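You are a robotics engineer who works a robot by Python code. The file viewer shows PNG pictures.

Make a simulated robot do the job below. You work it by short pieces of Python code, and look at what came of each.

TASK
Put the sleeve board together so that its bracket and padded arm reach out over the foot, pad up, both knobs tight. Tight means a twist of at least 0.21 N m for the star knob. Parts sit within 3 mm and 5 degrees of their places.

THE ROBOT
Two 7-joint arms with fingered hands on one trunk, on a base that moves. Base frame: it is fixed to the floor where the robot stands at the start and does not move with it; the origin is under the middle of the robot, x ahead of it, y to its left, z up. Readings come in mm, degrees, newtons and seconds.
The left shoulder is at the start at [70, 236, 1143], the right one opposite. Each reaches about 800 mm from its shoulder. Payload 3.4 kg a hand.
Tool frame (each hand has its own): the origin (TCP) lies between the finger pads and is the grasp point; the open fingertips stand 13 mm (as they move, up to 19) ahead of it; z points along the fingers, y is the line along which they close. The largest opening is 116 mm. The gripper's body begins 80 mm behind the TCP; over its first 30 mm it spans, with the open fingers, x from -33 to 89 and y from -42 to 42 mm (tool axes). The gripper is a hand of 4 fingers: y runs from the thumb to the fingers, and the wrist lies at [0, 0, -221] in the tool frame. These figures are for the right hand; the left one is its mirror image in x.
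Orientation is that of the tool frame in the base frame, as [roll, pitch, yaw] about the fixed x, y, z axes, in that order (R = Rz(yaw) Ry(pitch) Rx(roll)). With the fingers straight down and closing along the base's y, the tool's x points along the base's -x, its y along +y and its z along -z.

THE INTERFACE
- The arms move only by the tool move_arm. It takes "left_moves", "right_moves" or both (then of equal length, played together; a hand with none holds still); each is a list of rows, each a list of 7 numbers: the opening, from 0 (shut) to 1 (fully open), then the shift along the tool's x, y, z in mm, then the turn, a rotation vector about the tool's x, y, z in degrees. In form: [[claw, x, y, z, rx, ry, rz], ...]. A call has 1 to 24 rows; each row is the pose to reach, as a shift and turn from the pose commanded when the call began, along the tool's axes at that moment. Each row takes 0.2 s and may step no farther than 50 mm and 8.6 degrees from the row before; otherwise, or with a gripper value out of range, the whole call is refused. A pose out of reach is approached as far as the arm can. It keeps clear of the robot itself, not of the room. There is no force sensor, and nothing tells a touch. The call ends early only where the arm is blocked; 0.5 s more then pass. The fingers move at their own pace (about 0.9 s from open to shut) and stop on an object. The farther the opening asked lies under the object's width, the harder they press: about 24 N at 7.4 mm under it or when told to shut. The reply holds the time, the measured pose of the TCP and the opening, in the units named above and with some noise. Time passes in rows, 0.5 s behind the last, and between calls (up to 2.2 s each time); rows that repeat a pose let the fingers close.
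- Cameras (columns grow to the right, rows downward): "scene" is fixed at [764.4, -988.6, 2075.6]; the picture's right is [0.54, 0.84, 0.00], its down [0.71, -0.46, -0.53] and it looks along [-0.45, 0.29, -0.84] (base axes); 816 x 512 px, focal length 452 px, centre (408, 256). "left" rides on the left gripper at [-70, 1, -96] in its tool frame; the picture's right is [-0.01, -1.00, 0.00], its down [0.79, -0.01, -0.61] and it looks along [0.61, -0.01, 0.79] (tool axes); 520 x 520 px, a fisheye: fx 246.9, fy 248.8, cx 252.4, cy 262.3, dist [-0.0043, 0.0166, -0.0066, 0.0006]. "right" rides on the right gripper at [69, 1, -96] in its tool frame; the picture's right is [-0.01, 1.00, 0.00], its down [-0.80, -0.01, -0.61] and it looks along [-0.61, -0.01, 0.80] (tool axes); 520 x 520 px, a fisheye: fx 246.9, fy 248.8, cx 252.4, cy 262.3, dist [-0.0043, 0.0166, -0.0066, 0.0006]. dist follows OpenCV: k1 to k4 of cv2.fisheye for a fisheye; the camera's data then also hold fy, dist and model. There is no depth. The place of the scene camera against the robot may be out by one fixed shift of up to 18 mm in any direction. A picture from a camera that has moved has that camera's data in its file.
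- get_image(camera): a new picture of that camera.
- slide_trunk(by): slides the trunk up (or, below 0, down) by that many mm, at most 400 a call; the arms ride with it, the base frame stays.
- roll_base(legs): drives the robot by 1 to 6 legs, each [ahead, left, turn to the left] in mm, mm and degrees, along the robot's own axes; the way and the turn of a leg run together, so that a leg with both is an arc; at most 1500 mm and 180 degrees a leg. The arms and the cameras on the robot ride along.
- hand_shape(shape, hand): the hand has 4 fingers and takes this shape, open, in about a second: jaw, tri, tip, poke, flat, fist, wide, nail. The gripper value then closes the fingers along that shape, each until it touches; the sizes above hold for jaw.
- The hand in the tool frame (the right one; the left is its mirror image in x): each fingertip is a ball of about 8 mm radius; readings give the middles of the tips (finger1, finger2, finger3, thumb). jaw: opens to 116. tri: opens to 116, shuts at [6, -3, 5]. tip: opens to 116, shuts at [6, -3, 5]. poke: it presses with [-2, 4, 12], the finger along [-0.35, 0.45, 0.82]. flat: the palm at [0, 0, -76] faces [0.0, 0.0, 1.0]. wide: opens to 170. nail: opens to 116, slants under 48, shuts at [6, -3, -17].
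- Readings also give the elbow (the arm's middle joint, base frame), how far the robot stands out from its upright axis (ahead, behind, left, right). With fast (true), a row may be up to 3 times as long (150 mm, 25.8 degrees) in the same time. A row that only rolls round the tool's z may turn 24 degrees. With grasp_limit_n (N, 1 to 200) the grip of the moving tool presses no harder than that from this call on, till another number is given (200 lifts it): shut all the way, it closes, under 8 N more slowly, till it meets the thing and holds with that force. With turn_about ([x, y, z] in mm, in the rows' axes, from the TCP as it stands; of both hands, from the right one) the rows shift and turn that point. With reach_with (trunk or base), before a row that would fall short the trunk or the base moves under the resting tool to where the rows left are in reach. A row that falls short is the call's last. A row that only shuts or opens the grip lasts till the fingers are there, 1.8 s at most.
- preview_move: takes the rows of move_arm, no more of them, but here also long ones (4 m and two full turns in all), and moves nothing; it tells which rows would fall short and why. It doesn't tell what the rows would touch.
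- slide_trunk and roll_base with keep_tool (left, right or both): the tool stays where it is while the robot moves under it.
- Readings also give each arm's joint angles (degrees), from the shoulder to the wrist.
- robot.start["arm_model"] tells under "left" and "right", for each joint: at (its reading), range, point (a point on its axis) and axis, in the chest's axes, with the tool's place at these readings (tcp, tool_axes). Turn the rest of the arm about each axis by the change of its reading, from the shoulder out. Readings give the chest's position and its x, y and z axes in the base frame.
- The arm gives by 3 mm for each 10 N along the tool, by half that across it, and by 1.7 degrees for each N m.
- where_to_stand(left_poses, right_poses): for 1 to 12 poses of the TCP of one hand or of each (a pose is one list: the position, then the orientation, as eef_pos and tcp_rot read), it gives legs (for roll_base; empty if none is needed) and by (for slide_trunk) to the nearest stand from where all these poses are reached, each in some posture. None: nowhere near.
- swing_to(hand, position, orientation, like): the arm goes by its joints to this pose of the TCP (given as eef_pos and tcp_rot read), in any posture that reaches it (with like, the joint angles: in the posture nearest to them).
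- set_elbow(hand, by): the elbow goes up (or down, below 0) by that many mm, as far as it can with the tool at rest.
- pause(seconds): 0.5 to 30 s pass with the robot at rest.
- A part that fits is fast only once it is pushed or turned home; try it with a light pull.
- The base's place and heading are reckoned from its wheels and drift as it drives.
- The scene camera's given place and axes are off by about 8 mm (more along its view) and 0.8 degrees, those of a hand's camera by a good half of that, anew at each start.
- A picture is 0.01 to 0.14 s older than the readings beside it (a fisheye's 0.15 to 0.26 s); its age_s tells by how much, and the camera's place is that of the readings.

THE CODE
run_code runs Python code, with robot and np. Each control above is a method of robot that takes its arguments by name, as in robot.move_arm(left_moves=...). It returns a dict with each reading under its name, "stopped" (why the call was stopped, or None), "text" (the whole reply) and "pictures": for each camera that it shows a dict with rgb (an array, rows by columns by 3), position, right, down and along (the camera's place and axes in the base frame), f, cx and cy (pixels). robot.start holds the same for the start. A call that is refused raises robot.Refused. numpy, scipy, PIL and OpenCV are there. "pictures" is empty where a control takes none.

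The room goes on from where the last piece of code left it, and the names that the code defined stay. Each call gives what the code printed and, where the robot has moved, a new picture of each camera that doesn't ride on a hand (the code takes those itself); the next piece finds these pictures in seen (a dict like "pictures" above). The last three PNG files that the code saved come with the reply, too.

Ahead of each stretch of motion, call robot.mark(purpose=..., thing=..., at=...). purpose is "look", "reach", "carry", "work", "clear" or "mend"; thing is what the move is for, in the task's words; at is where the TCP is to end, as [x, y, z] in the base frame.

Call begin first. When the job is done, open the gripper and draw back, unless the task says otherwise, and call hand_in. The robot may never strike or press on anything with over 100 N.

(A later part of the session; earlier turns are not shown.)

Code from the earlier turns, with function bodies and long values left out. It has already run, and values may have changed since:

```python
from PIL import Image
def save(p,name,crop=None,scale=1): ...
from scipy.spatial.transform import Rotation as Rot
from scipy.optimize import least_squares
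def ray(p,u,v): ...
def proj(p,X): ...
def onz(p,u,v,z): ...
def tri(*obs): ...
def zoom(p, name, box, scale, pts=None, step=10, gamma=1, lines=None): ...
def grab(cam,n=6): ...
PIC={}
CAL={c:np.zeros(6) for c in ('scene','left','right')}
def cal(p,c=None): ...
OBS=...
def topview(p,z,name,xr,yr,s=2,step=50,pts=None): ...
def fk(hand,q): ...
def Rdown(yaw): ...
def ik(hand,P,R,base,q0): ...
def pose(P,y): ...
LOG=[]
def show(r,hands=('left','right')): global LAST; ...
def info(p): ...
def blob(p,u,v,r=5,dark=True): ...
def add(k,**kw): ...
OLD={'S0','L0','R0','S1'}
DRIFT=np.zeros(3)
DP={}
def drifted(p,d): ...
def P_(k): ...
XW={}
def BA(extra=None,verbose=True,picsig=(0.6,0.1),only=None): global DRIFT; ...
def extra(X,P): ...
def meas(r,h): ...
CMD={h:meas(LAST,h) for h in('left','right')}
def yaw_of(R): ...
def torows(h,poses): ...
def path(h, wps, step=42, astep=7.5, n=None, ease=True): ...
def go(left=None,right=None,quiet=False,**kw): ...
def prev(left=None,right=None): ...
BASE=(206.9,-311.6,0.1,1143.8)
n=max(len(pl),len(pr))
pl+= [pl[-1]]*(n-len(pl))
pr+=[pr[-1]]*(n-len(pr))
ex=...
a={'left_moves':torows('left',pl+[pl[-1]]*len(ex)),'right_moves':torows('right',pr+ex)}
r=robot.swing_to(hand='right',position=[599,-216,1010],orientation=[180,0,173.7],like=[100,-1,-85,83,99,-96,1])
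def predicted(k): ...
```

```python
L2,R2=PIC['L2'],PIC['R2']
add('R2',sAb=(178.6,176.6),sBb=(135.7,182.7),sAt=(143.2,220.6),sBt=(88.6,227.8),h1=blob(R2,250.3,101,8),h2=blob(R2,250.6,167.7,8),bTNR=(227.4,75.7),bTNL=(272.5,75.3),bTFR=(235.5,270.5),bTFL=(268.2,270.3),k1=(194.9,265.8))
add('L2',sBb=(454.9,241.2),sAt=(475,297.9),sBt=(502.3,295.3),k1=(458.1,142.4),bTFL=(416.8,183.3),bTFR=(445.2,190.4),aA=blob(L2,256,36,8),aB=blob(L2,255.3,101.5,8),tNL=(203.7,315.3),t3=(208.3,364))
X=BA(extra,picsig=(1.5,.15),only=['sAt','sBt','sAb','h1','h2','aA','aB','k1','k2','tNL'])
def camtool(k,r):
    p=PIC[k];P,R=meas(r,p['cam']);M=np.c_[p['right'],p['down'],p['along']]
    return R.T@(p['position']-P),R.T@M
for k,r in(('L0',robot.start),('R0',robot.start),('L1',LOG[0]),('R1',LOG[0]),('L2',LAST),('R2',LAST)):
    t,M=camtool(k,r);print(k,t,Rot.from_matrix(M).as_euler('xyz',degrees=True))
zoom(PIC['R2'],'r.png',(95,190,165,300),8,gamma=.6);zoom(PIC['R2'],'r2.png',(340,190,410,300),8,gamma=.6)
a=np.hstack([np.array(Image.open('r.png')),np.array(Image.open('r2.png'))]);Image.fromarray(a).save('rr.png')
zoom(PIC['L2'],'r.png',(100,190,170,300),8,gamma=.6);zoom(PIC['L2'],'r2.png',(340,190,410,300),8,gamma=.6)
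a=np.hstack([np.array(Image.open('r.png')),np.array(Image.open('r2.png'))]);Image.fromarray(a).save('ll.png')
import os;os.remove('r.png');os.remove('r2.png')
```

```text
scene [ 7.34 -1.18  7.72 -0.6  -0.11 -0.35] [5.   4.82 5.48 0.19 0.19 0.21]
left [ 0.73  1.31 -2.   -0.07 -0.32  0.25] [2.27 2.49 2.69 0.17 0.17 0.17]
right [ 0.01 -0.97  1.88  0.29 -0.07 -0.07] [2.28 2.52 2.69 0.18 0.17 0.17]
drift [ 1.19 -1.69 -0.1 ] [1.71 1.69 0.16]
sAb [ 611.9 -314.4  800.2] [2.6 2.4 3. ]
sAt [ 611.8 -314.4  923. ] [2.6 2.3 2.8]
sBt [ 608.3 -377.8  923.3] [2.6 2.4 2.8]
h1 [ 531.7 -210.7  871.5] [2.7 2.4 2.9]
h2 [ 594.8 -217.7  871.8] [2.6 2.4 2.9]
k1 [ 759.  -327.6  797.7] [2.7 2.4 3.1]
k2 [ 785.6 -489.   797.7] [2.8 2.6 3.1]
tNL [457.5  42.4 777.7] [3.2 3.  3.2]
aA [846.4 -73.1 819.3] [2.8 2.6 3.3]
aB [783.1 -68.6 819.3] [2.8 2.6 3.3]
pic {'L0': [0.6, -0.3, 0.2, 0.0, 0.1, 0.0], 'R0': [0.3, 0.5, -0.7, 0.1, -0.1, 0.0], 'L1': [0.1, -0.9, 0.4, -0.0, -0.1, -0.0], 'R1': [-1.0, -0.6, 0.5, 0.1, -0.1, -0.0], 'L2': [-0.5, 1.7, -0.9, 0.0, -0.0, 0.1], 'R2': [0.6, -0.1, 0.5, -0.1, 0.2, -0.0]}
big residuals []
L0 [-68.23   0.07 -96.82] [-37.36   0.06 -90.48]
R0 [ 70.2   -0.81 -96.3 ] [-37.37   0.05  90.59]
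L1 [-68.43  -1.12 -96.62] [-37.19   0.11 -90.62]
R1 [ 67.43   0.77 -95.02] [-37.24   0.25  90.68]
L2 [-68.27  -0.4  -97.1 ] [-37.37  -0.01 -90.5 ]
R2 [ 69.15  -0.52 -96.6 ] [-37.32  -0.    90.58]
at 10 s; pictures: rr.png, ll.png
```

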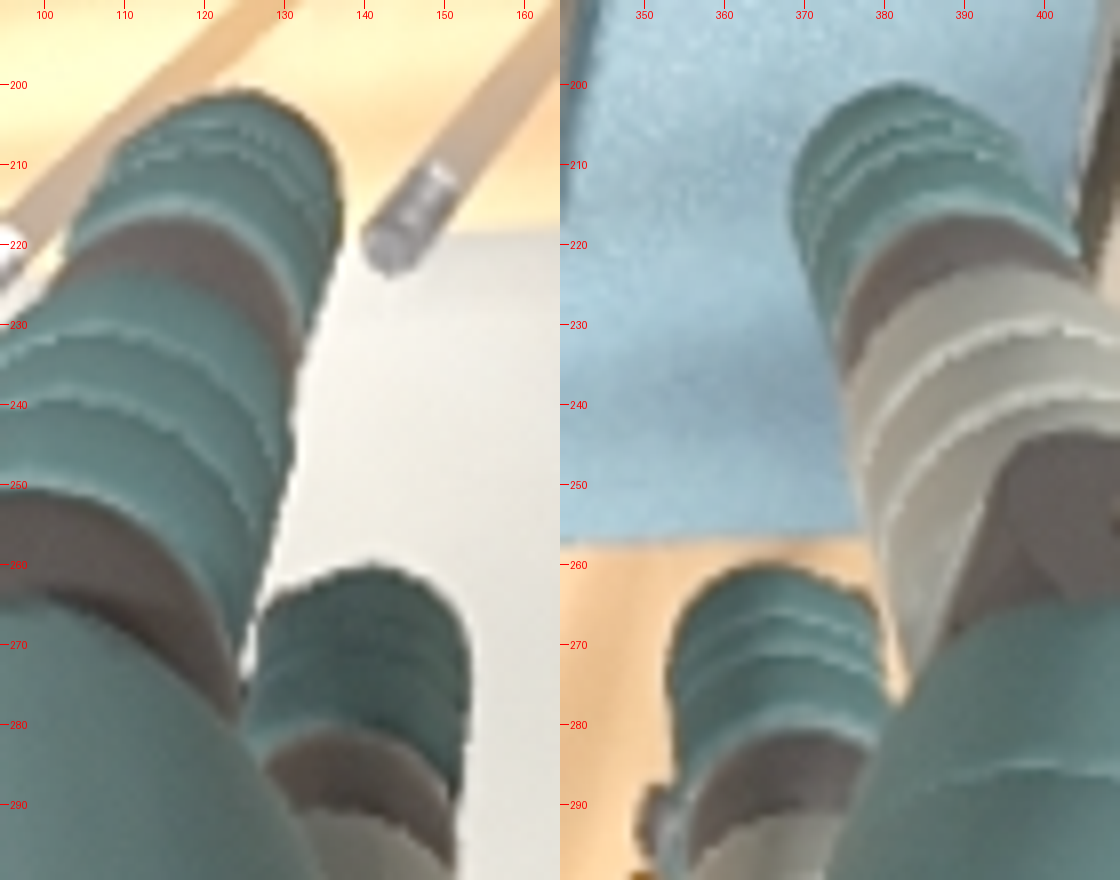

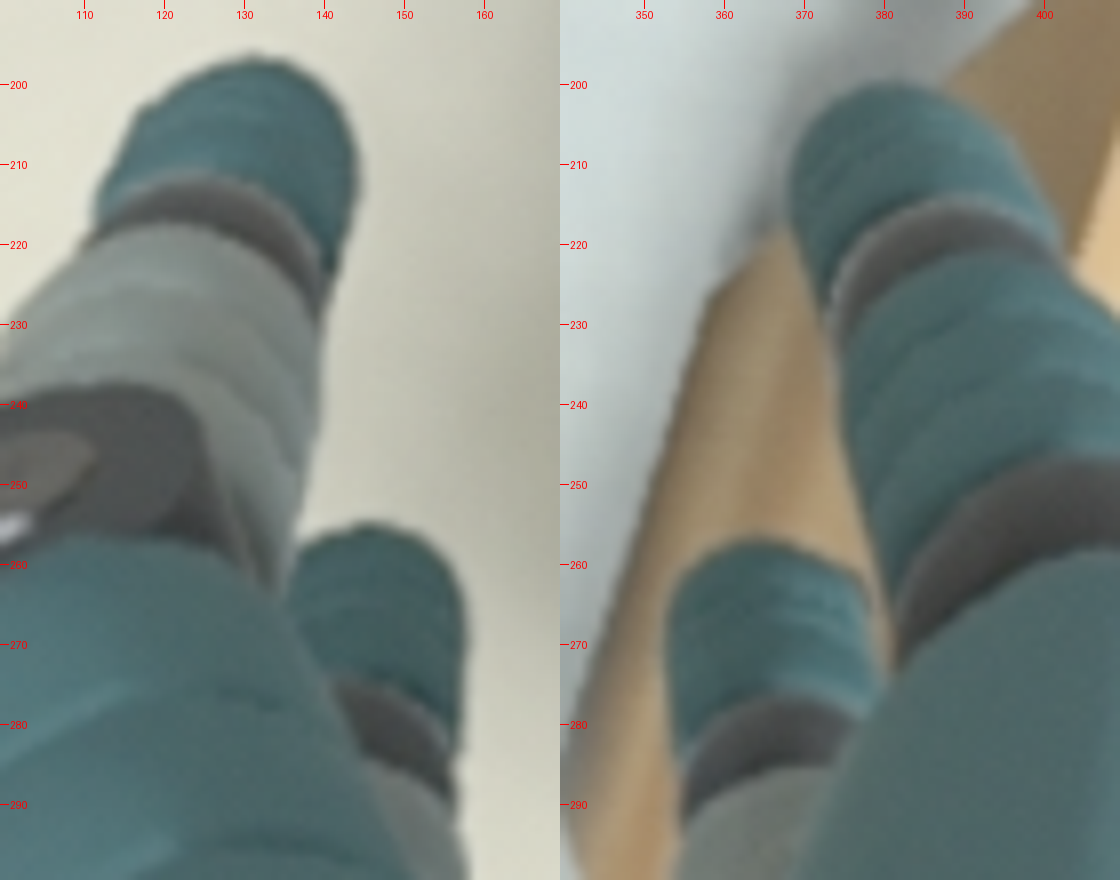

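```python
NOM={'left':(np.array([-68.8,0,-96.5]),Rot.from_euler('xyz',[-37.33,0.03,-90.52],degrees=True).as_matrix()),
     'right':(np.array([69.0,0,-96.3]),Rot.from_euler('xyz',[-37.33,0.05,90.6],degrees=True).as_matrix())}
def toolcam(h,c=None):
    t,M=NOM[h];p=dict(PIC['L0' if h=='left' else 'R0']);p['position']=t;p['right'],p['down'],p['along']=M.T
    return cal(p,c)
TIP={'right':[((19,-66,5),200.6,137.4),((19,66,5),199.7,368.2),((-19,-66,5),260.2,153.5),((-19,66,5),259.7,352.6)],
     'left':[((-19,66,5),196.5,144.4),((-19,-66,5),199.7,367.9),((19,66,5),254.7,158.),((19,-66,5),256.5,352.5)]}
def sil(p,C,r):
    d=np.array(C,float)-p['position'];L=np.linalg.norm(d);d/=L;a=np.cross(d,[0,0,1.]);a/=np.linalg.norm(a);b=np.cross(d,a)
    t=np.linspace(0,2*np.pi,90)[:,None];al=np.arcsin(r/L)
    return proj(p,p['position']+100*(d*np.cos(al)+np.sin(al)*(a*np.cos(t)+b*np.sin(t))))
def tipres(h,c,r):
    p=toolcam(h,c);o=[]
    for C,top,inn in TIP[h]:
        s=sil(p,C,r);o+=[s[:,1].min()-top,(s[:,0].max() if inn<250 else s[:,0].min())-inn]
    return np.array(o)
for h in TIP:
    for r0 in(7.5,8):
        s=least_squares(lambda x:tipres(h,np.r_[x,CAL[h][3:]],r0),np.zeros(3));print(h,r0,s.x,s.fun,toolcam(h,np.r_[s.x,CAL[h][3:]])['position'])
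    s=least_squares(lambda x:tipres(h,np.r_[x[:3],CAL[h][3:]],x[3]),np.r_[0,0,0,8.]);print(h,s.x,s.fun)
```

```text
right 7.5 [ 0.62  2.98 -1.62] [ 0.53 -0.02 -0.88 -0.2   0.82  0.22 -0.41  0.18] [ 67.61   0.6  -99.39]
right 8 [ 0.62  2.33 -0.57] [ 0.33 -0.03 -1.11 -0.19  1.06  0.38 -0.17  0.03] [ 67.49   0.6  -98.17]
right [ 0.62  3.49 -2.44  7.11] [ 0.69 -0.01 -0.7  -0.21  0.63  0.1  -0.59  0.3 ]
left 7.5 [-2.17  4.24 -5.8 ] [ 0.39 -0.14 -1.49 -0.14  1.21  0.62  0.   -0.1 ] [ -68.93    2.18 -103.68]
left 8 [-2.16  3.58 -4.73] [ 0.17 -0.15 -1.7  -0.13  1.44  0.77  0.24 -0.26] [ -68.81    2.16 -102.43]
left [-2.2   5.93 -8.55  6.22] [ 0.93 -0.13 -0.98 -0.16  0.63  0.25 -0.58  0.28]
at 10 s; pictures: none, as the robot has not moved
```

```python
import inspect
TIPC={'right':np.array([67.5,.6,-98.]),'left':np.array([-68.8,2.2,-101.5])}
_BAsrc_note='mount prior via CURC'
CURC={}
_cal=cal
def extra(X,P):
    r=[]
    r+=list((X['sAb']-X['sAt'])[:2]/.4)+list((X['sBb']-X['sBt'])[:2]/.4)
    r+=[(X['sAb']-X['sBb'])[2]/.3,(X['sAt']-X['sBt'])[2]/.3,(X['k1']-X['k2'])[2]/.3,(X['aA']-X['aB'])[2]/.3]
    r+=[(X[a]-X['h1'])[2]/.5 for a in('h2','bTNR','bTNL','bTFR','bTFL')]
    r+=[(X[a]-X['tNR'])[2]/.5 for a in('tNL','bBNR')]
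    n=np.linalg.norm;d=n(X['sAt']-X['sBt'])
    r+=[(n(X['h1']-X['h2'])-d)/.2,(n(X['aA']-X['aB'])-d)/.2]
    return r
def BA(extra=None,verbose=True,picsig=(1.2,0.15),only=None):
    global DRIFT
    names=[n for n in OBS if len(OBS[n])>=2]
    X0=np.array([XW[n] if n in XW else tri(*[(P_(k),*uv) for k,uv in OBS[n].items()])[0] for n in names])
    cams=['scene','left','right']; pk=[k for k in PIC if PIC[k]['cam']!='scene' and any(k in OBS[n] for n in names)]
    ak=[k for k in PIC if any(k in OBS[n] for n in names)]
    sig={'scene':[10,10,14,.6,.6,.6],'left':[3,3,4,.4,.4,.4],'right':[3,3,4,.4,.4,.4]}
    by={k:[n for n in names if k in OBS[n]] for k in ak}
    UV={k:np.array([OBS[n][k] for n in by[k]]) for k in ak}
    def unpack(x):
        C={c:x[6*i:6*i+6] for i,c in enumerate(cams)}
        D={k:x[21+6*i:27+6*i] for i,k in enumerate(pk)}
        X=dict(zip(names,x[21+6*len(pk):].reshape(-1,3)))
        return C,x[18:21],D,X
    def res(x,det=False):
        C,dr,D,X=unpack(x);r=[];dd=[]
        P={k:cal(drifted(PIC[k],dr) if (k in OLD or PIC[k]['cam']=='scene') else PIC[k],C[PIC[k]['cam']]+D.get(k,0)) for k in ak}
        for k in ak:
            e=np.atleast_2d(proj(P[k],[X[n] for n in by[k]]))-UV[k]; r+=list(e.ravel()/.5)
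            if det: dd+=[(n,k,ee.round(1)) for n,ee in zip(by[k],e)]
        if det: return dd
        for c in cams: r+=list(C[c]/sig[c])
        for h in TIPC: r+=list((toolcam(h,C[h])['position']-TIPC[h])/[1,.5,2])
        r+=list(dr/[6,6,.6])
        for k in pk: r+=list(D[k]/np.array([picsig[0]]*3+[picsig[1]]*3))
        if extra: r+=list(extra(X,P))
        return np.array(r)
    x0=np.r_[np.concatenate([CAL[c] for c in cams]),DRIFT,np.concatenate([DP.get(k,np.zeros(6)) for k in pk]),X0.ravel()]
    s=least_squares(res,x0,loss='soft_l1',f_scale=2,x_scale='jac',max_nfev=30)
    C,dr,D,X=unpack(s.x)
    cov=np.linalg.inv(s.jac.T@s.jac); sd=np.sqrt(np.diag(cov)); Cs,ds,Ds,Xs=unpack(sd)
    for c in cams: CAL[c]=C[c].copy()
    DRIFT=dr.copy();DP.update(D);XW.update(X)
    if verbose:
        for c in cams: print(c,C[c].round(2),Cs[c].round(2))
        print('drift',dr,ds,[toolcam(h)['position'] for h in TIPC])
        for n in names:
            if only is None or n in only: print(n,X[n].round(1),Xs[n].round(1))
        print('pic',{k:D[k].round(1).tolist() for k in pk[-6:]})
        print('big residuals',[(n,k,list(e)) for n,k,e in res(s.x,True) if np.abs(e).max()>.9])
    return X
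X=BA(extra,only=['sAt','sBt','sAb','h1','h2','aA','aB','k1','k2','tNL','bTFR','bTFL','bTNR','bTNL'])
def toolpose(k,fit=True):
    p=P_(k) if fit else cal(PIC[k]);t=toolcam(p['cam'])
    R=np.c_[p['right'],p['down'],p['along']]@np.c_[t['right'],t['down'],t['along']].T
    return p['position']-R@t['position'],R
def angerr(R,R2): return np.degrees(Rot.from_matrix(R@R2.T).as_rotvec())
for k in('R2','L2'):
    P,R=toolpose(k);print(k,P,yaw_of(R),P-CMD[PIC[k]['cam']][0],angerr(R,CMD[PIC[k]['cam']][1]))
d=(X['bTFR']+X['bTFL']-X['bTNR']-X['bTNL'])/2;print('bracket dir',np.degrees(np.arctan2(d[1],d[0])),np.linalg.norm(d),np.linalg.norm(X['bTFR']-X['bTFL']))
d=X['sBt']-X['sAt'];print('stud dir',np.degrees(np.arctan2(d[1],d[0])))
```

```text
scene [ 9.22 -2.11  4.49 -0.6  -0.14 -0.43] [4.54 4.39 4.24 0.18 0.18 0.19]
left [-1.92  2.63 -3.95 -0.06 -0.23  0.22] [0.5  1.1  1.26 0.16 0.15 0.16]
right [ 0.77  1.07  0.36  0.31 -0.   -0.13] [0.49 1.11 1.28 0.18 0.15 0.15]
drift [ 0.85 -1.97 -0.11] [1.43 1.51 0.15] [array([ 67.93,   0.76, -96.66]), array([ -69.08,    1.93, -101.24])]
sAb [ 612.3 -312.9  802.1] [1.2 1.  1.8]
sAt [ 612.2 -312.8  925.1] [1.2 1.  1.6]
sBt [ 608.7 -376.3  925.4] [1.2 1.  1.6]
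h1 [ 531.9 -209.2  873.5] [1.2 1.1 1.7]
h2 [ 595.1 -216.   873.7] [1.2 1.1 1.7]
bTNR [ 505.4 -226.1  873.4] [1.3 1.1 1.8]
bTNL [ 509.7 -187.5  873.4] [1.3 1.2 1.8]
bTFR [ 717.4 -249.   873.4] [1.2 1.1 1.7]
k1 [ 759.6 -325.9  799.6] [1.4 1.2 2. ]
k2 [ 786.6 -487.5  799.6] [1.6 1.5 2. ]
tNL [457.3  44.1 779.7] [1.8 1.8 2.1]
bTFL [ 721.5 -209.8  873.4] [1.2 1.1 1.7]
aA [846.8 -70.9 821.1] [1.5 1.3 2.3]
aB [783.3 -66.5 821.1] [1.5 1.3 2.3]
pic {'L0': [0.9, -0.3, 0.1, 0.0, 0.1, -0.0], 'R0': [0.6, 0.4, -0.7, 0.1, -0.0, 0.0], 'L1': [0.6, -1.0, 0.1, 0.0, -0.1, -0.0], 'R1': [-0.7, -0.4, 0.6, 0.0, -0.1, -0.1], 'L2': [-0.2, 1.4, -0.7, -0.0, -0.0, 0.1], 'R2': [1.1, -0.5, 0.2, -0.1, 0.2, 0.0]}
big residuals []
R2 [ 599.62 -215.12 1010.11] -5.9790513955514415 [0.62 0.88 0.11] [-0.   -0.05  0.32]
L2 [716.18 -61.61 960.61] -3.8133335677077955 [ 2.68 -1.01  0.61] [0.04 0.06 0.09]
bracket dir -6.084283342370004 213.10637251044471 39.45448228129884
stud dir -93.11164942302034
at 10 s; pictures: none, as the robot has not moved
```

```python
G=np.array([598.9,-217.3,852.])
robot.mark(purpose='reach',thing='bracket',at=G.tolist())
p=path('right',[(G+[0,0,70],-6.4,.58),(G,-6.4,.55)],step=35)
r=go(right=p)
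PIC['R3']=grab('right',1)
P,R=toolpose('R3',False);print(P,yaw_of(R))
for n in('h1','h2'):
    uv=proj(cal(PIC['R3']),XW[n]);print(n,uv)
save(PIC['R3'],'r.png',None,2)
```

```text
t 11.4 stopped: None base [204.6, -312.1, 0.2] chest [209.7, -309.6, 1143.9]
  right [599.2, -217.7, 852.0] [-179.9, 0.0, 173.9] open 63.9 q [83.5, 0.2, -95.7, 86.0, 83.7, -83.9, 2.8]
   err right [ 0.3 -0.4  0. ] [-0.1   0.01  0.3 ]
[ 598.33 -218.1   851.75] -5.9706140452241865
h1 [256.67 104.39]
h2 [256.15 278.73]
at 11 s; pictures: scene, r.png
```

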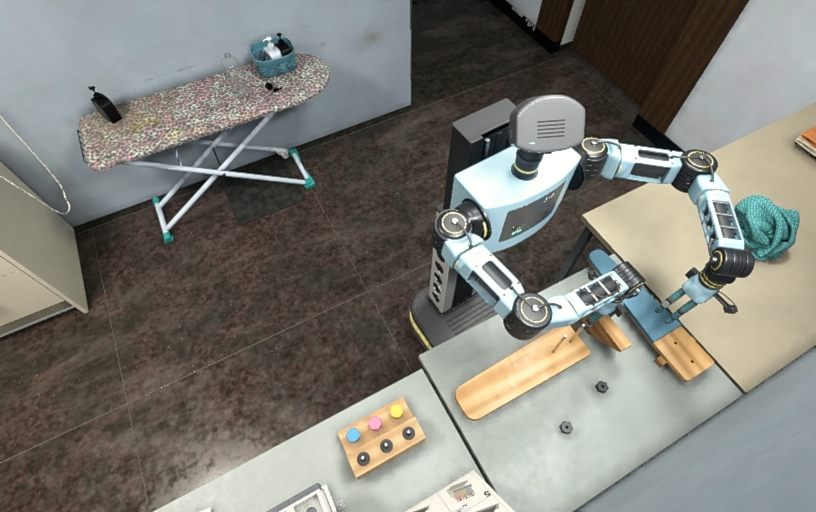

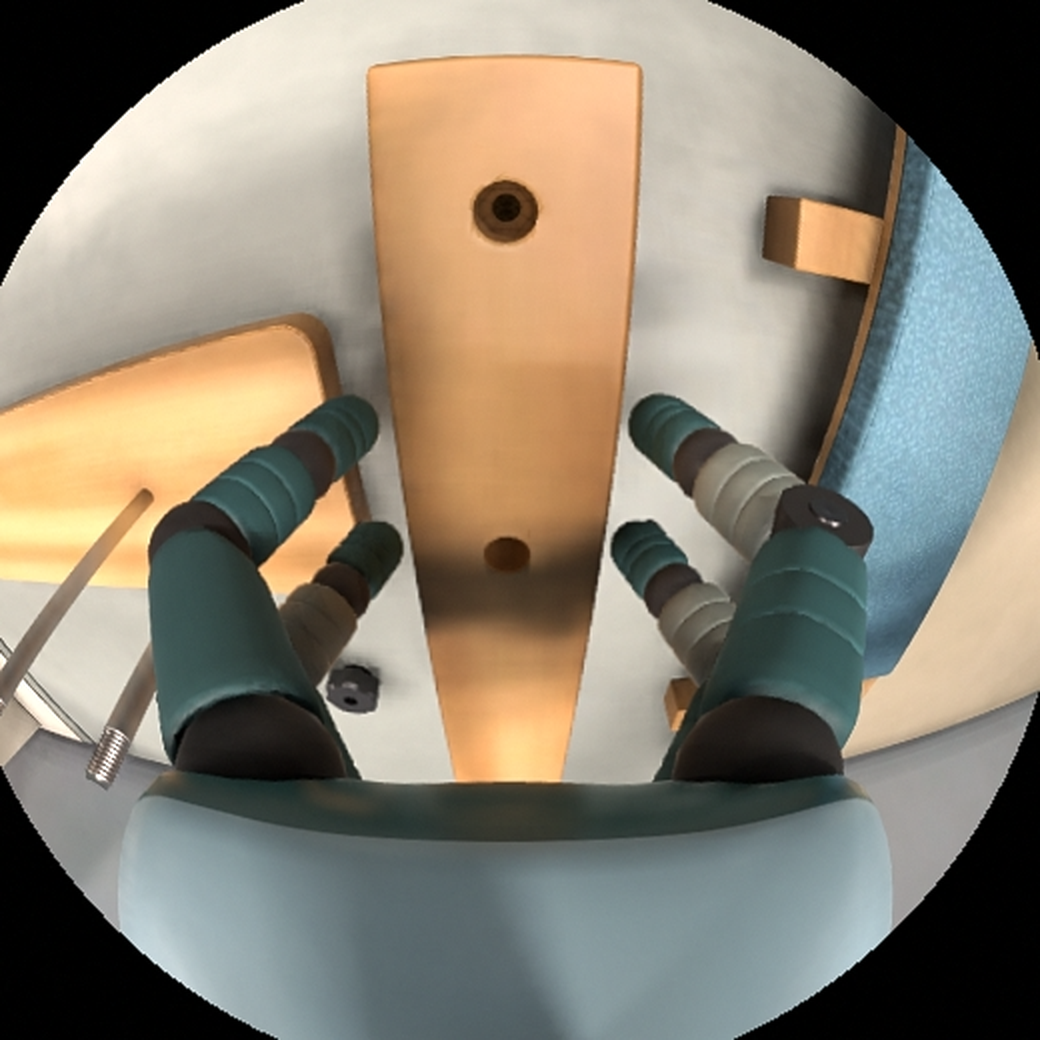

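```python
zoom(PIC['R3'],'r0.png',(225,75,285,135),10,gamma=.6)
zoom(PIC['R3'],'r1.png',(0,230,100,410),5)
robot.mark(purpose='reach',thing='bracket',at=G.tolist())
r=go(right=[(CMD['right'][0],CMD['right'][1],0.)])
print(r['right_fingertips'])
PIC['R4']=grab('right',1)
robot.mark(purpose='carry',thing='bracket',at=[608,-381,1012])
r=go(right=path('right',[(G+[0,0,160],-6.4,0)],step=36))
print(r['right_fingertips'])
PIC['R5']=grab('right',1);PIC['L5']=grab('left',1)
a=np.hstack([PIC['R4']['rgb'],PIC['R5']['rgb'],PIC['L5']['rgb']]);Image.fromarray(a).save('r.png')
```

```text
t 13.4 stopped: None base [204.6, -312.1, 0.2] chest [209.9, -309.6, 1143.8]
  right [599.3, -217.6, 851.6] [-179.9, 0.0, 173.9] open 34.4 q [83.5, 0.2, -95.7, 86.1, 83.7, -83.9, 2.8]
   err right [ 0.4 -0.3 -0.4] [-0.1   0.01  0.3 ]
[[18.4, 26.1, 3.4], [-19.0, 26.3, 4.2], [-18.6, -22.2, 3.9], [19.4, -23.1, 3.7]]
t 15.2 stopped: None base [204.6, -312.1, 0.2] chest [210.6, -309.5, 1146.9]
  right [599.4, -217.4, 1011.0] [-179.9, 0.0, 173.9] open 3.1 q [96.9, -0.4, -81.6, 84.8, 96.1, -98.9, 2.4]
   err right [ 0.5 -0.1 -1. ] [-0.1   0.01  0.3 ]
[[18.8, 9.2, 5.2], [-19.4, 10.6, 4.9], [-19.0, -9.6, 4.7], [19.2, -9.4, 5.6]]
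at 15 s; pictures: scene, r0.png, r1.png, r.png
```

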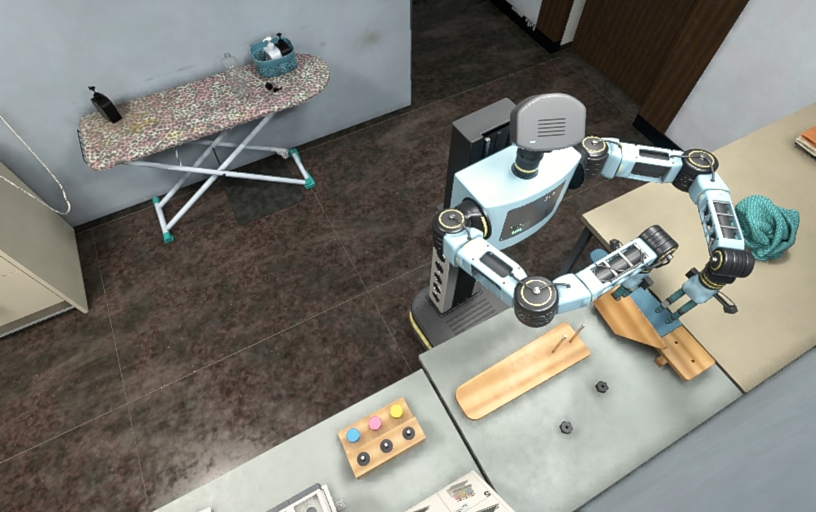

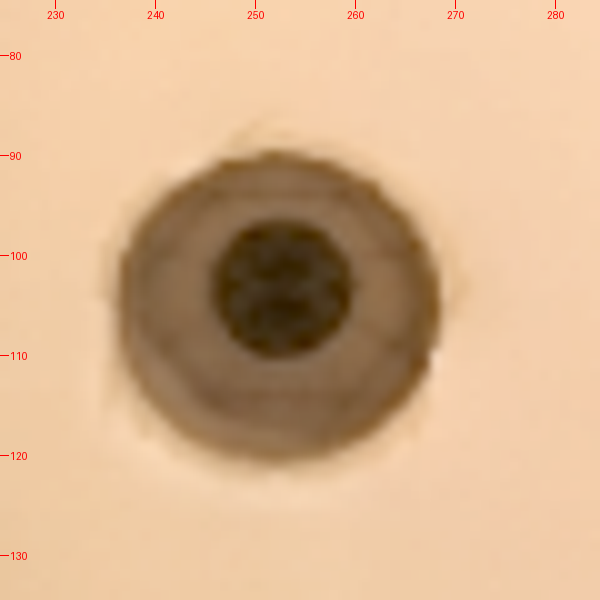

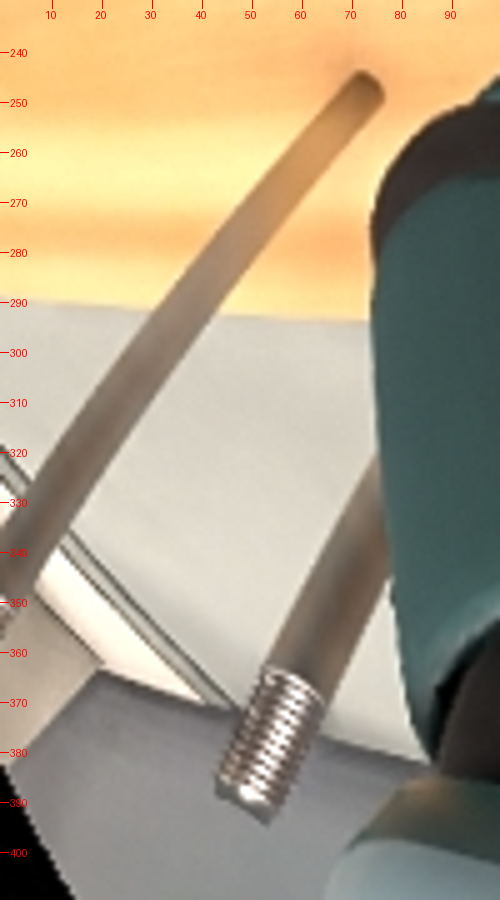

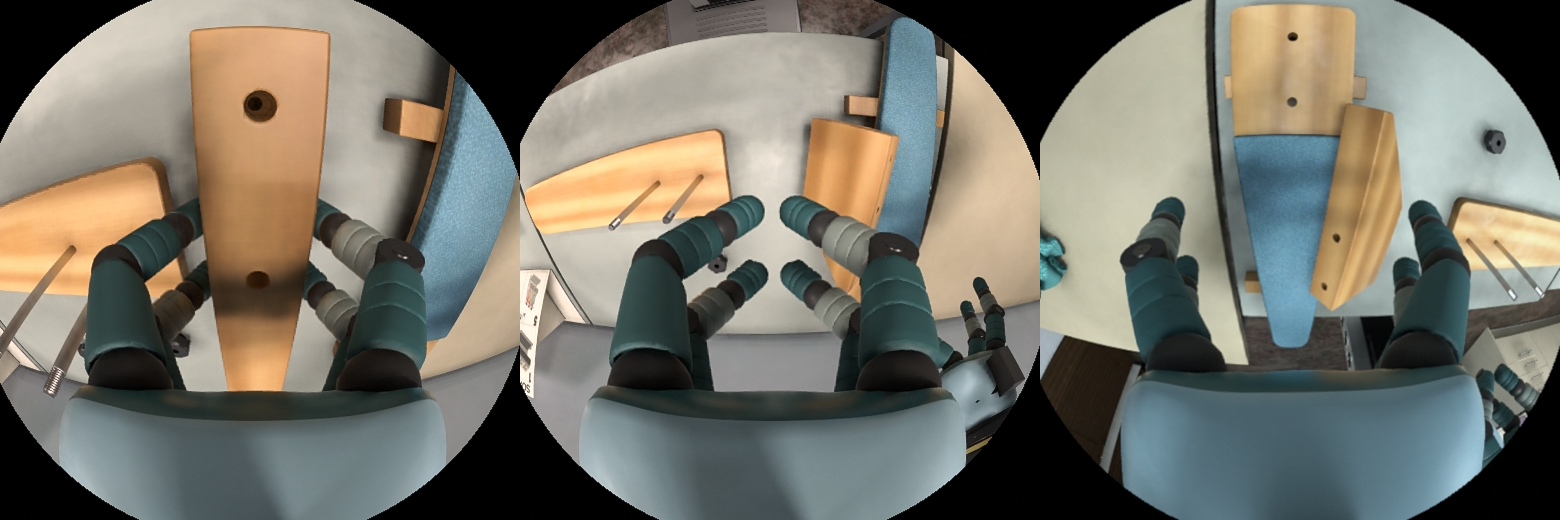

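```python
PIC['R6']=grab('right',1);PIC['L6']=grab('left',1);PIC['S6']=grab('scene',1)
print(np.abs(PIC['L6']['rgb'].astype(int)-PIC['L5']['rgb']).mean())
zoom(PIC['L6'],'l.png',(170,0,430,360),3,step=20)
zoom(PIC['R6'],'r.png',(240,0,440,320),3,step=20)
zoom(PIC['S6'],'s.png',(570,260,725,390),7)
```

```text
11.983080621301776
at 15 s; pictures: l.png, r.png, s.png
```

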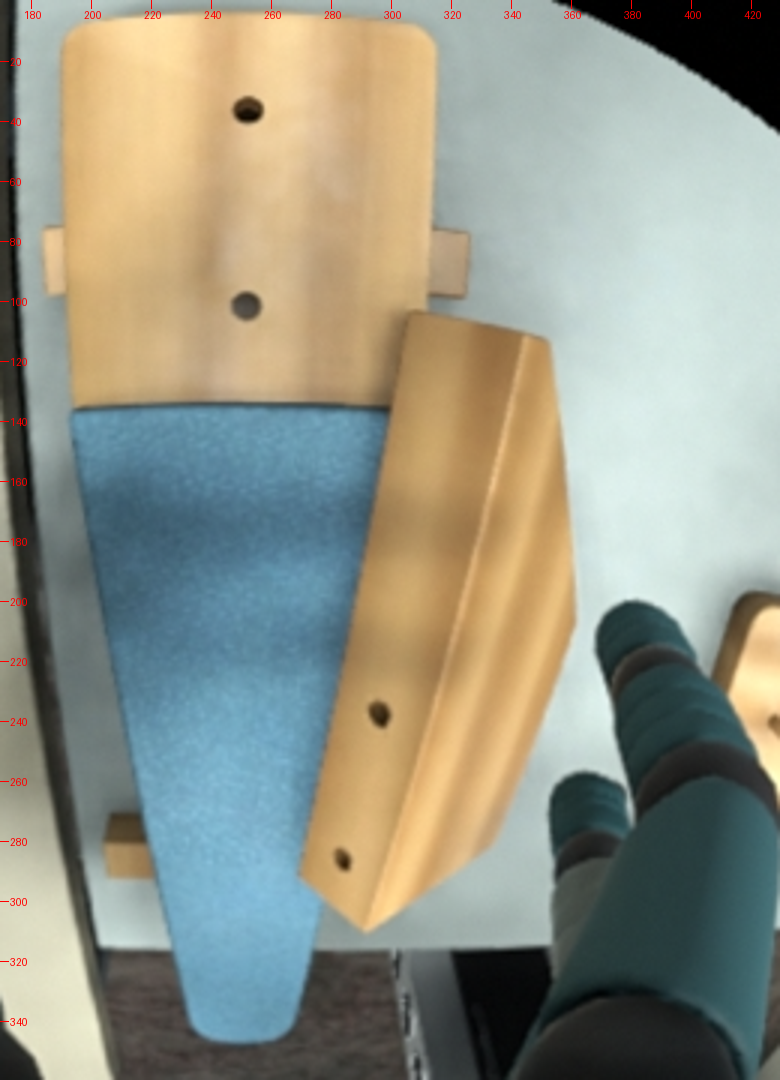

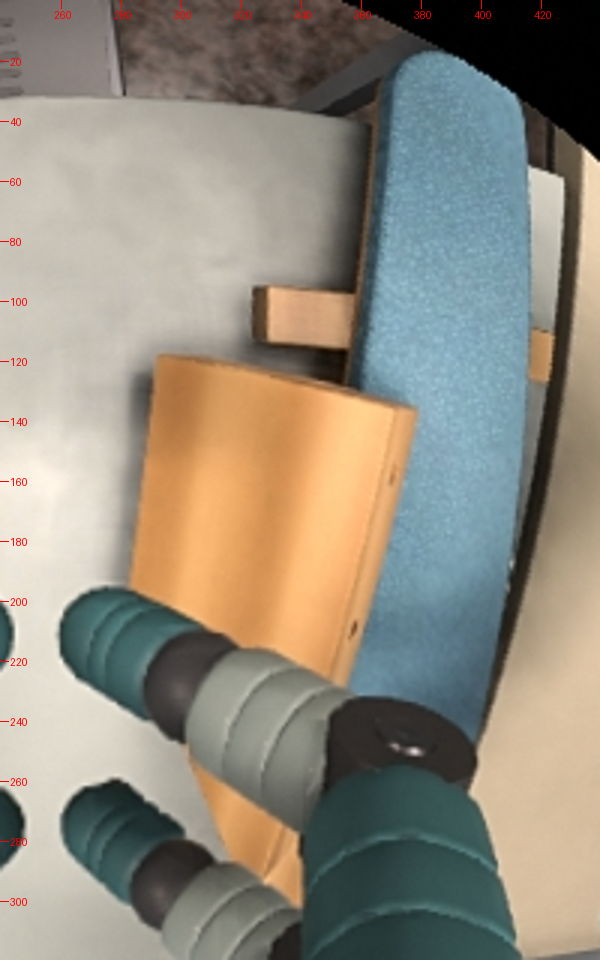

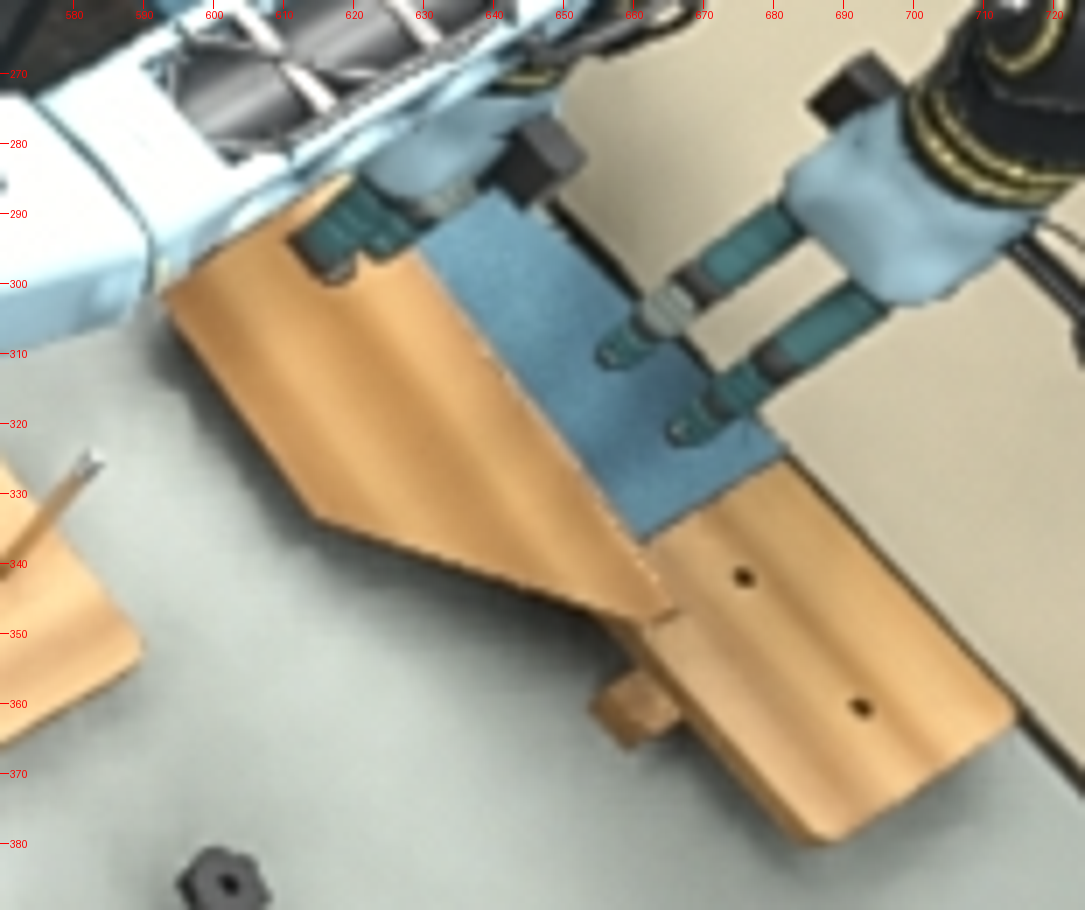

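```python
R3=PIC['R3']
add('R3',h1=(252.3,105.1),h2=blob(R3,253.2,276.5,14),bTNR=(183.2,33.2),bTNL=(321.2,32),sAt=(48.3,391.2),sBb=(73,247.5),k1=(175.2,350.3))
X=BA(extra,only=['sAt','sBt','sAb','h1','h2','aA','aB','k1','k2','tNL','bTFR','bTFL','bTNR','bTNL'])
ex=(X['h2']-X['h1']);ex[2]=0;ex/=np.linalg.norm(ex);Rb0=np.c_[ex,np.cross([0,0,1],ex),[0,0,1]]
for n in('h2','bTNR','bTNL','bTFR','bTFL','bBNR'): print(n,Rb0.T@(X[n]-X['h1']))
W=19.5;H=93.7
def bmodel(xb=88,hz=14):
    return dict(h1=(0,0,0),h2=(63.7,0,0),TNR=(-24.6,-W,0),TNL=(-24.6,W,0),TFR=(188.6,-W,0),TFL=(188.6,W,0),BNR=(-24.6,-W,-H),BNL=(-24.6,W,-H),BFR=(xb,-W,-H),BFL=(xb,W,-H),MFR=(188.6,-W,-hz),MFL=(188.6,W,-hz))
ob={'L6':dict(h1=(283.6,286),h2=(295.7,237.3),TNL=(269,291.3),TNR=(291.2,310.3),BNR=(334,281.5),BFR=(361.3,207),MFR=(352.3,112.8),TFR=(344,110.7),TFL=(305.3,103)),
 'R6':dict(BNR=(291.5,117.5),TNR=(371.5,134),TNL=(378.5,135.5),h1=(369.7,158.5),h2=(357,208.6)),
 'S6':dict(BNR=(592.6,301.5),BFR=(614.3,333.3),MFR=(661.5,348.8),TFR=(666,346.5))}
def f(x):
    R=Rot.from_euler('xyz',x[3:6],degrees=True).as_matrix();m=bmodel(x[6],x[7])
    return np.concatenate([proj(P_(k),x[:3]+R@m[n])-uv for k in ob for n,uv in ob[k].items()])
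s=least_squares(f,[570,-100,850,-45,0,-5,88,14],loss='soft_l1');print(s.x,s.fun.reshape(-1,2).round(1).tolist())
BM=bmodel(*s.x[6:]);Rb=Rot.from_euler('xyz',s.x[3:6],degrees=True).as_matrix();Pb=s.x[:3]
for n in BM: print(n,Pb+Rb@BM[n])
L6=PIC['L6']
print('arm holes now',onz(P_('L6'),*blob(L6,252,36,8),821),onz(P_('L6'),*blob(L6,251.5,101.3,8),821))
print(toolpose('L6')[0],toolpose('L2',False)[0])
```

```text
scene [ 9.54 -2.54  4.09 -0.64 -0.16 -0.46] [4.51 4.37 4.06 0.18 0.18 0.19]
left [-1.85  2.61 -3.98 -0.03 -0.22  0.19] [0.51 1.09 1.24 0.16 0.14 0.15]
right [ 0.84  1.    0.32  0.24 -0.05 -0.21] [0.49 1.1  1.26 0.16 0.14 0.15]
drift [ 0.83 -2.39 -0.14] [1.37 1.42 0.15] [array([ 68.  ,   0.82, -96.66]), array([ -69.12,    1.85, -101.24])]
sAb [ 612.6 -313.2  801.8] [1.1 0.9 1.7]
sAt [ 612.4 -313.   924.7] [1.1 0.9 1.5]
sBt [ 608.9 -376.8  925.1] [1.1 0.9 1.5]
h1 [ 531.9 -209.8  873.5] [1.1 0.9 1.6]
h2 [ 595.5 -216.4  874.4] [1.1 0.9 1.6]
bTNR [ 506.  -226.5  873.3] [1.1 0.9 1.6]
bTNL [ 510.  -188.1  873.4] [1.1 0.9 1.6]
bTFR [ 717.6 -249.3  873.3] [1.1 1.  1.6]
k1 [ 759.9 -326.2  799.4] [1.3 1.1 1.8]
k2 [ 787.  -487.9  799.4] [1.5 1.4 1.8]
tNL [457.5  43.8 779.4] [1.7 1.6 2. ]
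bTFL [ 721.7 -210.   873.4] [1.1 1.  1.6]
aA [847.1 -71.  820.9] [1.4 1.2 2.1]
aB [783.5 -66.6 820.9] [1.3 1.2 2.1]
pic {'R0': [0.7, 0.2, -0.5, 0.1, -0.0, 0.1], 'L1': [0.8, -1.1, 0.0, 0.0, -0.1, -0.0], 'R1': [-0.9, -0.3, 0.5, 0.1, -0.1, -0.0], 'L2': [-0.1, 1.5, -0.7, -0.0, -0.1, 0.1], 'R2': [0.9, -0.7, 0.7, -0.1, 0.2, 0.0], 'R3': [0.8, 0.1, -0.7, -0.0, -0.1, -0.1]}
big residuals []
h2 [63.93  0.    0.86]
bTNR [-24.09 -19.23  -0.21]
bTNL [-23.96  19.4   -0.1 ]
bTFR [188.74 -20.27  -0.2 ]
bTFL [188.87  19.18  -0.19]
bBNR [-23.83 -17.51 -94.24]
[594.76 -88.06 855.59 -49.69   0.57 -10.11  89.35  12.91] [[-0.1, -0.3], [-0.0, 0.1], [-0.5, 0.2], [-0.2, 0.4], [0.6, -0.5], [0.6, 0.2], [-0.4, 0.7], [0.3, 0.3], [-0.4, -0.0], [0.5, 0.4], [-1.4, 1.8], [0.1, 0.3], [0.3, -1.3], [-0.1, 0.1], [-0.2, -0.3], [0.2, 0.1], [0.0, 0.7], [-0.2, 0.6]]
h1 [594.76 -88.06 855.59]
h2 [657.47 -99.24 854.96]
TNR [568.48 -96.19 870.7 ]
TNL [572.62 -71.3  840.96]
TFR [ 778.36 -133.6   868.59]
TFL [ 782.5  -108.71  838.85]
BNR [ 555.35 -166.43  810.08]
BNL [ 559.49 -141.54  780.35]
BFR [ 667.53 -186.42  808.96]
BFL [ 671.66 -161.53  779.22]
MFR [ 776.55 -143.28  860.24]
MFL [ 780.69 -118.39  830.5 ]
arm holes now [847.42 -67.97 821.  ] [784.49 -63.61 821.  ]
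[716.89 -61.95 959.04] [716.89 -61.96 959.14]
at 15 s; pictures: none, as the robot has not moved
```

```python
zoom(PIC['R4'],'a.png',(60,150,450,400),3,step=20,gamma=.7)
zoom(PIC['L6'],'l.png',(180,115,330,155),8)
zoom(PIC['R2'],'r.png',(300,230,390,320),8)
```

```text
at 15 s; pictures: a.png, l.png, r.png
```

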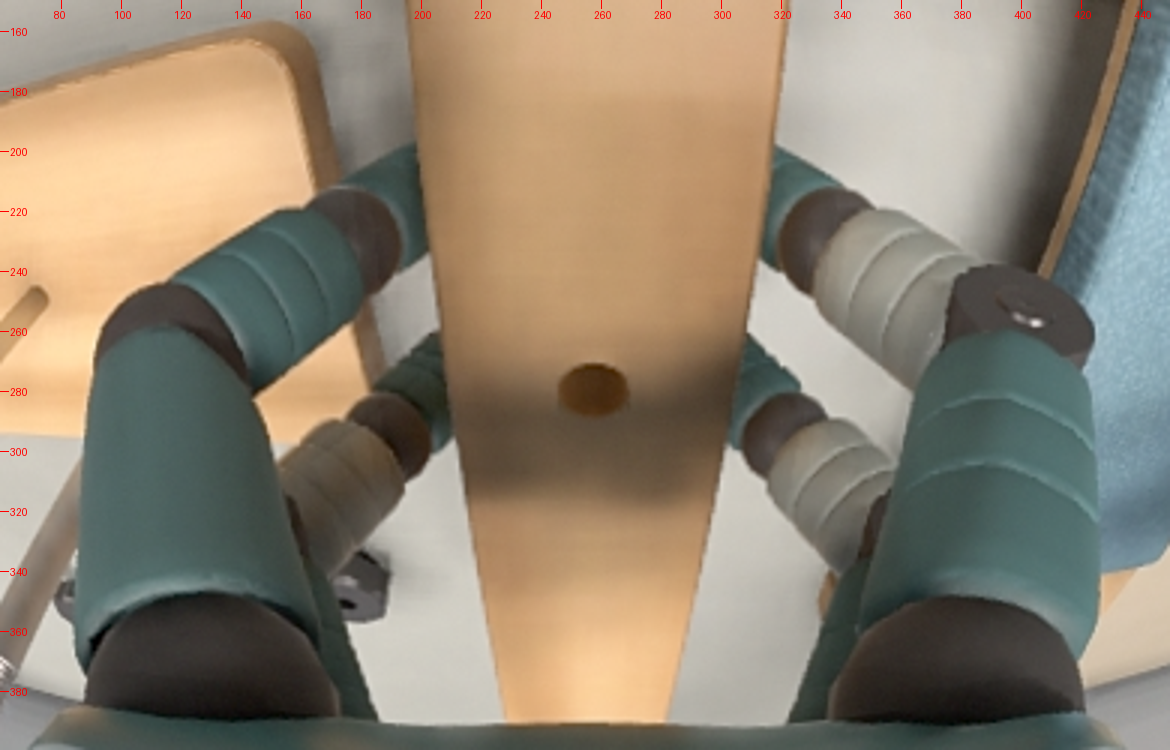

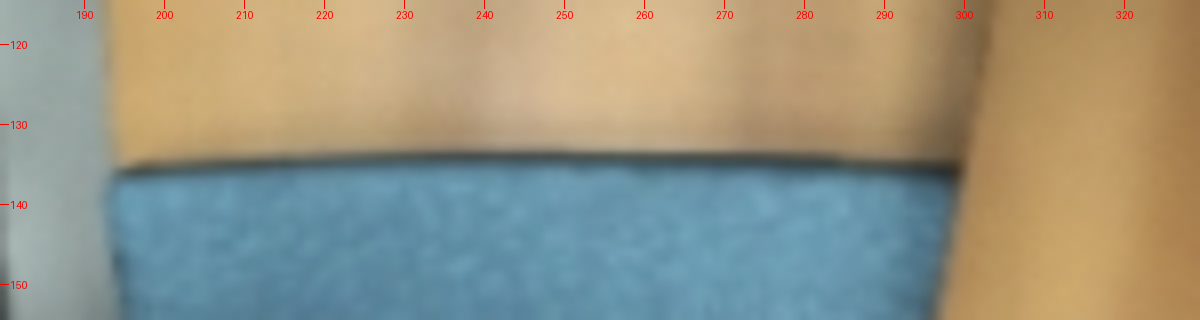

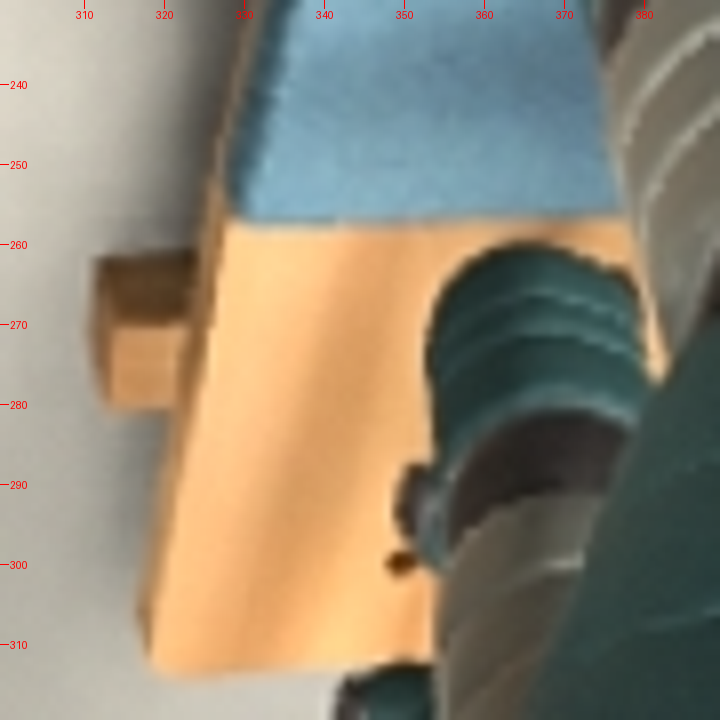

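```python
print('pad corner R',tri((P_('R2'),330.3,257.3),(P_('L2'),312.3,137.8),(P_('L1'),94.7,109)))
print('pad corner L',tri((P_('L1'),47.8,120),(P_('L2'),197.3,137.3)))
# pad outline in L6 at z=827, in the bracket's section coordinates
ub=np.array([np.sin(np.radians(10.11)),np.cos(np.radians(10.11)),0]);xb=np.array([ub[1],-ub[0],0]);PIV=Pb+Rb@np.array([63,W,-H])
print('pivot',PIV,'TL',Pb+Rb@np.array([63,W,0]))
L2=PIC['L2'];blue=lambda a:(a[...,2].astype(int)-a[...,0]>35)
m=blue(L2['rgb'])
for v in range(145,335,20):
    us=np.where(m[v,180:330])[0]+180
    a,b=onz(P_('L2'),us.min()-.5,v,826)+[.5,3,0],onz(P_('L2'),us.max()+.5,v,826)+[.5,3,0]
    print(v,a,b,'w',np.linalg.norm(a-b).round(1),'sect',((b-PIV)@xb).round(1),((b-PIV)@ub).round(1))
def outline(p,Pb,Rb):
    E=[('TNR','TNL'),('TNL','TFL'),('TFL','TFR'),('TFR','TNR'),('TNR','BNR'),('BNR','BFR'),('BFR','MFR'),('MFR','TFR'),('TNL','BNL'),('BNL','BNR'),('BNL','BFL'),('BFL','MFL'),('MFL','TFL')]
    return [proj(p,Pb+np.linspace(BM[a],BM[b],12)@Rb.T) for a,b in E]
zoom(PIC['L6'],'l.png',(230,90,400,330),4,step=20,lines=outline(P_('L6'),Pb,Rb))
```

```text
pad corner R (array([ 747.6, -118.3,  825.1]), [0.3, 0.4, 0.2])
pad corner L (array([754.8, -10.2, 824.2]), [0.2, 0.2])
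pivot [ 645.72 -156.91  779.48] TL [658.85 -86.67 840.09]
145 [747.91  -5.78 826.  ] [ 741.35 -115.73  826.  ] w 110.1 sect 86.9 57.3
165 [727.41  -6.88 826.  ] [ 721.1  -112.18  826.  ] w 105.5 sect 66.4 57.3
185 [706.09  -7.89 826.  ] [ 700.   -109.69  826.  ] w 102.0 sect 45.1 56.0
205 [683.6  -8.8 826. ] [ 677.73 -106.17  826.  ] w 97.6 sect 22.6 55.6
225 [659.69  -7.39 826.  ] [ 653.87 -102.59  826.  ] w 95.4 sect -1.5 54.9
245 [633.45  -8.   826.  ] [627.93 -97.72 826.  ] w 89.9 sect -27.9 55.1
265 [604.35  -8.48 826.  ] [599.09 -93.76 826.  ] w 85.4 sect -57.0 54.0
285 [571.36 -10.14 826.  ] [566.63 -86.87 826.  ] w 76.9 sect -90.2 55.1
305 [533.31  -9.   826.  ] [528.72 -83.38 826.  ] w 74.5 sect -128.1 51.8
325 [487.93 -10.51 826.  ] [484.   -74.84 826.  ] w 64.4 sect -173.6 52.4
at 15 s; pictures: l.png
```

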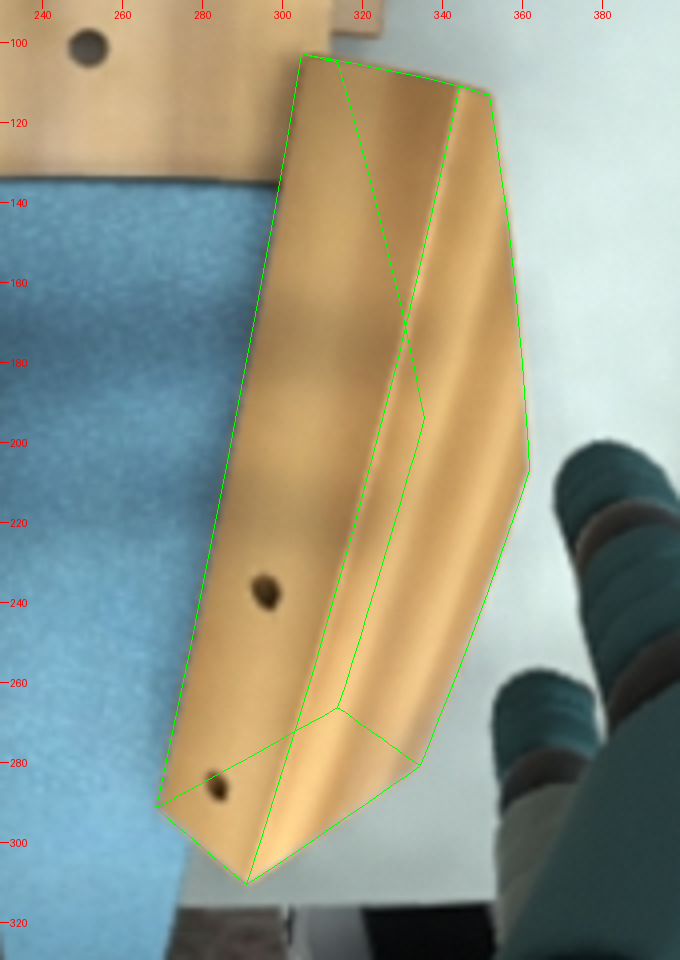

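```python
print([ (l['right_opening'],l['right_fingertips']) for l in LOG[-3:]])
def sect(u,z,x=69): return PIV+xb*(x-63)+ub*u+[0,0,z]
ql=np.array(LAST['left_joint angles']);qr=np.array(LAST['right_joint angles'])
q=ql.copy();q[6]+=170
for P,y in [(sect(35,120),169.9),(sect(35,61),169.9),(sect(-19.5,56),169.9),(sect(-19.5,210),169.9),((608,-381,995),87),((608,-381,858),87),((714,-60,820),-3.9)]:
    q,e,el=ik('left',P,Rdown(y),BASE,q);print('L',np.round(P),y,q.round(0),round(e,1),el.round(0))
def camat(h,P,R):
    t=toolcam(h);p=dict(t);p['position']=np.array(P)+R@t['position']
    for a in('right','down','along'):p[a]=R@t[a]
    return p
q=qr.copy();pts=[]
for P,y in [((787,-488,1000),110),((787,-488,960),60),((787,-488,930),70),((787,-488,1000),80),((787,-488,790),110),((760,-326,790),110),((609,-377,930),110),((612,-313,930),110)]:
    q,e,el=ik('right',P,Rdown(y),BASE,q);c=camat('right',P,Rdown(y));uv=proj(c,[XW['sAt'],XW['sBt']])
    print('R',P,y,q.round(0),round(e,1),el.round(0),uv.round(0).tolist())
    if P[2]>900 and P[0]>700: pts+=list(uv)
zoom(PIC['R2'],'r.png',(0,0,520,520),2,pts=pts,step=50)
```

```text
[(63.9, [[18.9, 41.4, 5.8], [-18.2, 40.3, 5.0], [-19.2, -39.5, 5.0], [19.0, -39.7, 4.2]]), (34.4, [[18.4, 26.1, 3.4], [-19.0, 26.3, 4.2], [-18.6, -22.2, 3.9], [19.4, -23.1, 3.7]]), (3.1, [[18.8, 9.2, 5.2], [-19.4, 10.6, 4.9], [-19.0, -9.6, 4.7], [19.2, -9.4, 5.6]])]
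L [ 658. -124.  899.] 169.9 [ 88.  50. -92. 108. -92.  87. 138.] 0.0 [ 472.  117. 1135.]
L [ 658. -124.  840.] 169.9 [ 82.  49. -95. 105. -98.  81. 137.] 0.0 [ 473.  113. 1114.]
L [ 648. -177.  835.] 169.9 [ 81.  40. -95. 105. -99.  81. 145.] 0.0 [ 497.   83. 1108.]
L [ 648. -177.  989.] 169.9 [ 96.  41. -85. 106. -83.  97. 145.] 0.0 [ 498.   84. 1169.]
L [ 608 -381  995] 87 [ 96.   3. -84.  86. -84.  97.  81.] 0.0 [ 547.  -85. 1176.]
L [ 608 -381  858] 87 [ 84.   4. -95.  87. -96.  84.  81.] 0.0 [ 547.  -84. 1113.]
L [714 -60 820] -3.9 [ 84.  48. -99.  89. -94.  76. -53.] 0.0 [ 474.  113. 1116.]
R (787, -488, 1000) 110 [  95.   27.  -84.   63.   91.  -99. -163.] 0.0 [ 530. -644. 1172.] [[329.0, 356.0], [359.0, 330.0]]
R (787, -488, 960) 60 [  91.   28.  -86.   65.   89.  -95. -113.] 0.0 [ 529. -648. 1154.] [[479.0, 286.0], [488.0, 239.0]]
R (787, -488, 930) 70 [  89.   28.  -87.   66.   88.  -92. -123.] 0.0 [ 529. -650. 1141.] [[467.0, 334.0], [487.0, 293.0]]
R (787, -488, 1000) 80 [  95.   27.  -84.   63.   91.  -99. -133.] 0.0 [ 530. -644. 1172.] [[413.0, 312.0], [430.0, 274.0]]
R (787, -488, 790) 110 [  76.   24.  -92.   58.   83.  -77. -165.] 0.0 [ 528. -632. 1083.] [[356.0, 514.0], [405.0, 508.0]]
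R (760, -326, 790) 110 [  76.    2.  -93.   49.   82.  -78. -152.] 0.0 [ 540. -527. 1077.] [[493.0, 490.0], [589.0, 433.0]]
R (609, -377, 930) 110 [  88.   33.  -86.  111.   89.  -93. -122.] 0.0 [ 520. -668. 1137.] [[215.0, 323.0], [252.0, 248.0]]
R (612, -313, 930) 110 [  88.   19.  -87.  102.   89.  -93. -118.] 0.0 [ 542. -609. 1137.] [[252.0, 247.0], [313.0, 126.0]]
at 15 s; pictures: r.png
```

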